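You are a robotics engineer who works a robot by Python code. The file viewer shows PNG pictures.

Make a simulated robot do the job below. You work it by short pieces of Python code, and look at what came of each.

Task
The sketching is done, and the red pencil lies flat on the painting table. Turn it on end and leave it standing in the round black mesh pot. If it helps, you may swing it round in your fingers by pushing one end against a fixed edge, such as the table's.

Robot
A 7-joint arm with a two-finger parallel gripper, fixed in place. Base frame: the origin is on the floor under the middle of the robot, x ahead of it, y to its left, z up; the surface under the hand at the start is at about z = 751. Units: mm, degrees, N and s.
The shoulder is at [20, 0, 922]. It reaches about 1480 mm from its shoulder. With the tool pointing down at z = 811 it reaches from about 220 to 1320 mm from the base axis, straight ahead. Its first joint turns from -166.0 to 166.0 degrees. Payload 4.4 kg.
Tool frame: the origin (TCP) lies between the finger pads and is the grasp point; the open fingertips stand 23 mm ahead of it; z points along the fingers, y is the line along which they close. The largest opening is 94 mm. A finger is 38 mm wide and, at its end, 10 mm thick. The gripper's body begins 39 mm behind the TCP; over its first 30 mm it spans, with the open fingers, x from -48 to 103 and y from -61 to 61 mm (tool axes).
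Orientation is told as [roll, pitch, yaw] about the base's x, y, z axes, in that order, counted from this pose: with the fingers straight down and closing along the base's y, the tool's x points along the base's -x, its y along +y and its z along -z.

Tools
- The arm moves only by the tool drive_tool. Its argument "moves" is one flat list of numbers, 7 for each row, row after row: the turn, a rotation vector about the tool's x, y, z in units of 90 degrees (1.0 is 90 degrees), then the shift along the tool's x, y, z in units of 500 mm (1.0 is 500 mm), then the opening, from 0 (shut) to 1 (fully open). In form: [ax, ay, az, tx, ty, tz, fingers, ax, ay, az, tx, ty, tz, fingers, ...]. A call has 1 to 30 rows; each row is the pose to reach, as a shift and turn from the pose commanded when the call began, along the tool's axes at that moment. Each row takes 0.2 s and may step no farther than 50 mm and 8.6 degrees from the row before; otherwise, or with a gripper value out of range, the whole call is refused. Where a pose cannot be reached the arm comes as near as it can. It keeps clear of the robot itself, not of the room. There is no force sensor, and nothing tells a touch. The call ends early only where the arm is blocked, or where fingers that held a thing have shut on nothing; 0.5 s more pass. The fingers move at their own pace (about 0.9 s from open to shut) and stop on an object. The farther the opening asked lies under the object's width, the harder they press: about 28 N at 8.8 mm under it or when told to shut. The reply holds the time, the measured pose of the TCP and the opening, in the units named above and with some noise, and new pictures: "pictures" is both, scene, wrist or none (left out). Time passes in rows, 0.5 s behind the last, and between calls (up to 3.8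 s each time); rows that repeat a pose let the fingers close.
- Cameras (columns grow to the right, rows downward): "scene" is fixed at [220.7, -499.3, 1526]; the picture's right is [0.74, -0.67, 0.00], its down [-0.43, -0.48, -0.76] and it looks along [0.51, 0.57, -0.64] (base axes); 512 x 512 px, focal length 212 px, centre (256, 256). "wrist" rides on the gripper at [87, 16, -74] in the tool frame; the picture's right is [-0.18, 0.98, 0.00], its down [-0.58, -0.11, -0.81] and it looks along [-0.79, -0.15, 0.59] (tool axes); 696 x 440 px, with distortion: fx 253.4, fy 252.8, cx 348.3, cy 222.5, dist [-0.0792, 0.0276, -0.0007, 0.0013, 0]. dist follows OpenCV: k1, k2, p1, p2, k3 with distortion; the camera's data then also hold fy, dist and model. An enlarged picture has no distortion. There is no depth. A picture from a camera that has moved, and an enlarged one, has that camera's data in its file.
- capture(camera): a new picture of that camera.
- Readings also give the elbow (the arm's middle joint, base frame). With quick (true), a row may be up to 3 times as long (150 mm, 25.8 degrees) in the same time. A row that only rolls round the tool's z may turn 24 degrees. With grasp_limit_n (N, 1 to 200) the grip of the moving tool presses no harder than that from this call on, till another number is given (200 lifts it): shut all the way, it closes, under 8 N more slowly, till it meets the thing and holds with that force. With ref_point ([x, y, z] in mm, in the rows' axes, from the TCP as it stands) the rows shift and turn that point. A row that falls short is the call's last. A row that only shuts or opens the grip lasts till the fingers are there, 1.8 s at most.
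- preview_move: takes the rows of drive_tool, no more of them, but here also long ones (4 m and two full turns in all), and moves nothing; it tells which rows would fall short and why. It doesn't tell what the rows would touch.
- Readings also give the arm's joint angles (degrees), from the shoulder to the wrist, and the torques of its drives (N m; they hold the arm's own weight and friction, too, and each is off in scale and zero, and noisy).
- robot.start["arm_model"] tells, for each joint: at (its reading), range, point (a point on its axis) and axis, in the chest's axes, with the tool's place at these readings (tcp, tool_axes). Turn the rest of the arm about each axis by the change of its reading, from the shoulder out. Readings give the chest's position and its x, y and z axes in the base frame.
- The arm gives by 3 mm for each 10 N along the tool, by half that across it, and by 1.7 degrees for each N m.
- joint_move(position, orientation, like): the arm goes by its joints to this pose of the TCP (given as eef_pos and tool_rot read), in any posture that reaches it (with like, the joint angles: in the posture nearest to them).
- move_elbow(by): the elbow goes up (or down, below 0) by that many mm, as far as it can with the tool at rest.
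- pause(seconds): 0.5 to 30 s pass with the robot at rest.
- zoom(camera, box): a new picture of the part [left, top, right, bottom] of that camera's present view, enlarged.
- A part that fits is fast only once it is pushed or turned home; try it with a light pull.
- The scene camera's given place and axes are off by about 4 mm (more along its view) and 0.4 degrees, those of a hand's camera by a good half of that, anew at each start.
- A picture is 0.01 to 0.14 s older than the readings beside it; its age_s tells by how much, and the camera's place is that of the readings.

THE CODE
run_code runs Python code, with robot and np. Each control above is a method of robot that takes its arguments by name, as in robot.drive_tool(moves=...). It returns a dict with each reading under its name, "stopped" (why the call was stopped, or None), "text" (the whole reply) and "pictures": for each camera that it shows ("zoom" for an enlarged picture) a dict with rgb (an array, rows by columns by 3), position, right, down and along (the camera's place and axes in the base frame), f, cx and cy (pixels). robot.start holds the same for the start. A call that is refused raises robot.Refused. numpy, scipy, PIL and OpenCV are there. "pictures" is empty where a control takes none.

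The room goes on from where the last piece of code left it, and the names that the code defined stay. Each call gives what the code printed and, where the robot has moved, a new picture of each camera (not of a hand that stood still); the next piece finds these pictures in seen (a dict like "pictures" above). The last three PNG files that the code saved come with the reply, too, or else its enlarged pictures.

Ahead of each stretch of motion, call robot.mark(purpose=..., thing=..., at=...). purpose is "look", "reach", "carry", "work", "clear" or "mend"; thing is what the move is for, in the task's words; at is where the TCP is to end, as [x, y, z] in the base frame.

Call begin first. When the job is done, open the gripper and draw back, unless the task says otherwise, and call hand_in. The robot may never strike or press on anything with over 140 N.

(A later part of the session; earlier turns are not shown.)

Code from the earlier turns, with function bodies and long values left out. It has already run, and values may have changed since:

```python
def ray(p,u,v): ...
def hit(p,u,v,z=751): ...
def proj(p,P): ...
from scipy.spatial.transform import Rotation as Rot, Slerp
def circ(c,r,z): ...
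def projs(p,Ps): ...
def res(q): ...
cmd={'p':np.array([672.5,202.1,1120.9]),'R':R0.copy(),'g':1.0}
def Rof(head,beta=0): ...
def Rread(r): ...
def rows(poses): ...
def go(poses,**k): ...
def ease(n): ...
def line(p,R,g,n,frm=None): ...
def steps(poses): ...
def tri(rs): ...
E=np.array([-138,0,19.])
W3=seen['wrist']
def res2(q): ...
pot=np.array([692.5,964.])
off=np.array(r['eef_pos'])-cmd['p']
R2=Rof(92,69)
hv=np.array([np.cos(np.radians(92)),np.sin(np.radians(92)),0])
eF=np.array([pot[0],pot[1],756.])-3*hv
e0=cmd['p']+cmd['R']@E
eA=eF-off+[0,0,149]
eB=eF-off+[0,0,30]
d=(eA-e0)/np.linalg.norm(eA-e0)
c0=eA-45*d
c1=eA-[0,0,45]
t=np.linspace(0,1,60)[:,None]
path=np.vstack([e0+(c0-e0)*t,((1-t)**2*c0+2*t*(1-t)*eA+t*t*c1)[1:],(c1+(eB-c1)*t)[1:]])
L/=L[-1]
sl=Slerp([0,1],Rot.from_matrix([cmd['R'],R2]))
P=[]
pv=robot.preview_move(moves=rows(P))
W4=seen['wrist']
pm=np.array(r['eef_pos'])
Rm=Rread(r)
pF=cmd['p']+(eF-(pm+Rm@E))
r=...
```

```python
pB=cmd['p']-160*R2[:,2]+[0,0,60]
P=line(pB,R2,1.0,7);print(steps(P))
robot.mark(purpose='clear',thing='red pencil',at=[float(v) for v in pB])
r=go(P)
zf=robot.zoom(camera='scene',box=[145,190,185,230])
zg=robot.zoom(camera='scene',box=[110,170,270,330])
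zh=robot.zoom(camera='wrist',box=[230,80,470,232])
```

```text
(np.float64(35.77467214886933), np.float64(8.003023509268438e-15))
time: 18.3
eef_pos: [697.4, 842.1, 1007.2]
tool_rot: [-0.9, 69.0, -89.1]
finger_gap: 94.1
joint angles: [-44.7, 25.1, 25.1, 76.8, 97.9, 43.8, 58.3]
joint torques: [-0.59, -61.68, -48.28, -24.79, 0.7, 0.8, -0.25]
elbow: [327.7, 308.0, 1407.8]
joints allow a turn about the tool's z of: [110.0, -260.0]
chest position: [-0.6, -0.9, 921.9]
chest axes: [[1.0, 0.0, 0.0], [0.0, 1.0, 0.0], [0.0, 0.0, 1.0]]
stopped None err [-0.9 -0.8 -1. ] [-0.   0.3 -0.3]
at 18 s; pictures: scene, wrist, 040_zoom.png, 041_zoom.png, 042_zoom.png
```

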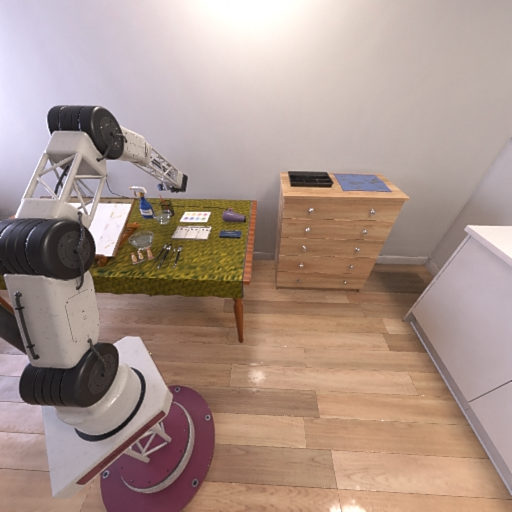

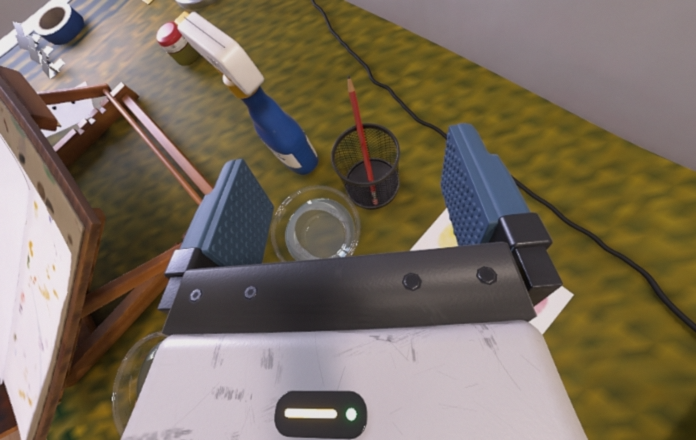

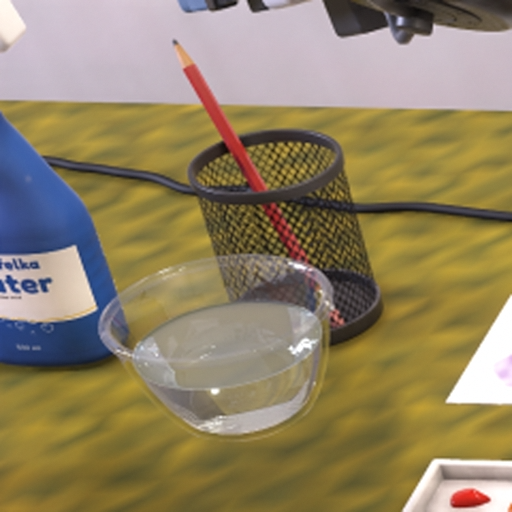

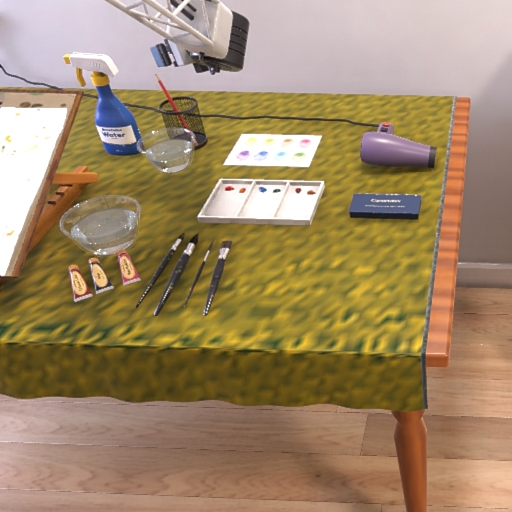

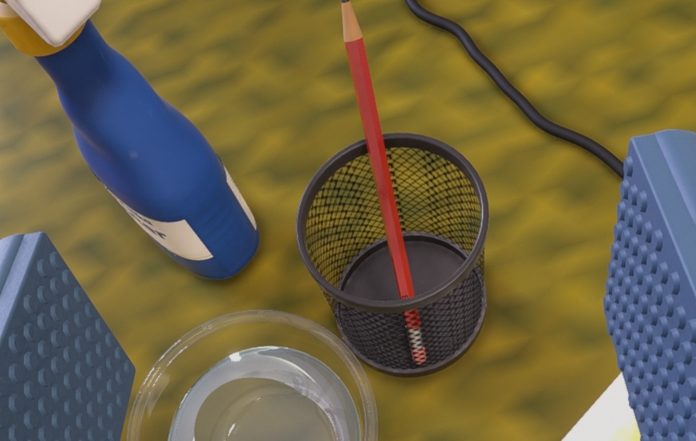

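```python
w=robot.zoom(camera='wrist',box=[230,80,470,232])['pictures']['zoom'];w0=zh['pictures']['zoom']
def red(p):
    a=p['rgb'].astype(int);m=(a[...,0]>120)&(a[...,0]>1.8*a[...,1]);m[:,:300]=False;return np.argwhere(m).mean(0)
print(red(w0),red(w))
f=dict(zf['pictures']['zoom']);f['cx']-=24;f['cy']+=17
a,_=tri([ray(f,173,39),ray(seen['wrist'],349,76)]);b,_=tri([ray(f,340,324),ray(w,420,361)])
print(a,b,np.linalg.norm(a-b),np.degrees(np.arccos((a-b)[2]/np.linalg.norm(a-b))))
```

```text
[166.  379.9] [167.5 380.3]
[ 684.3 1028.1  902.7] [696.6 928.7 762.3] 172.4742221936705 35.51376073145227
at 18 s; pictures: 044_zoom.png
```

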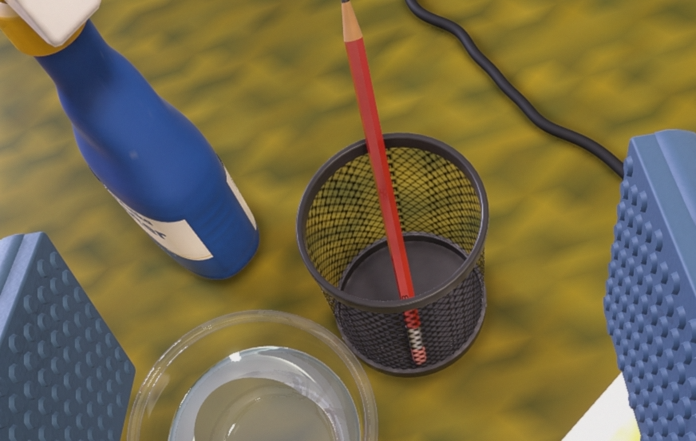

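Request:
hand_in()

```text
Handed in.
```

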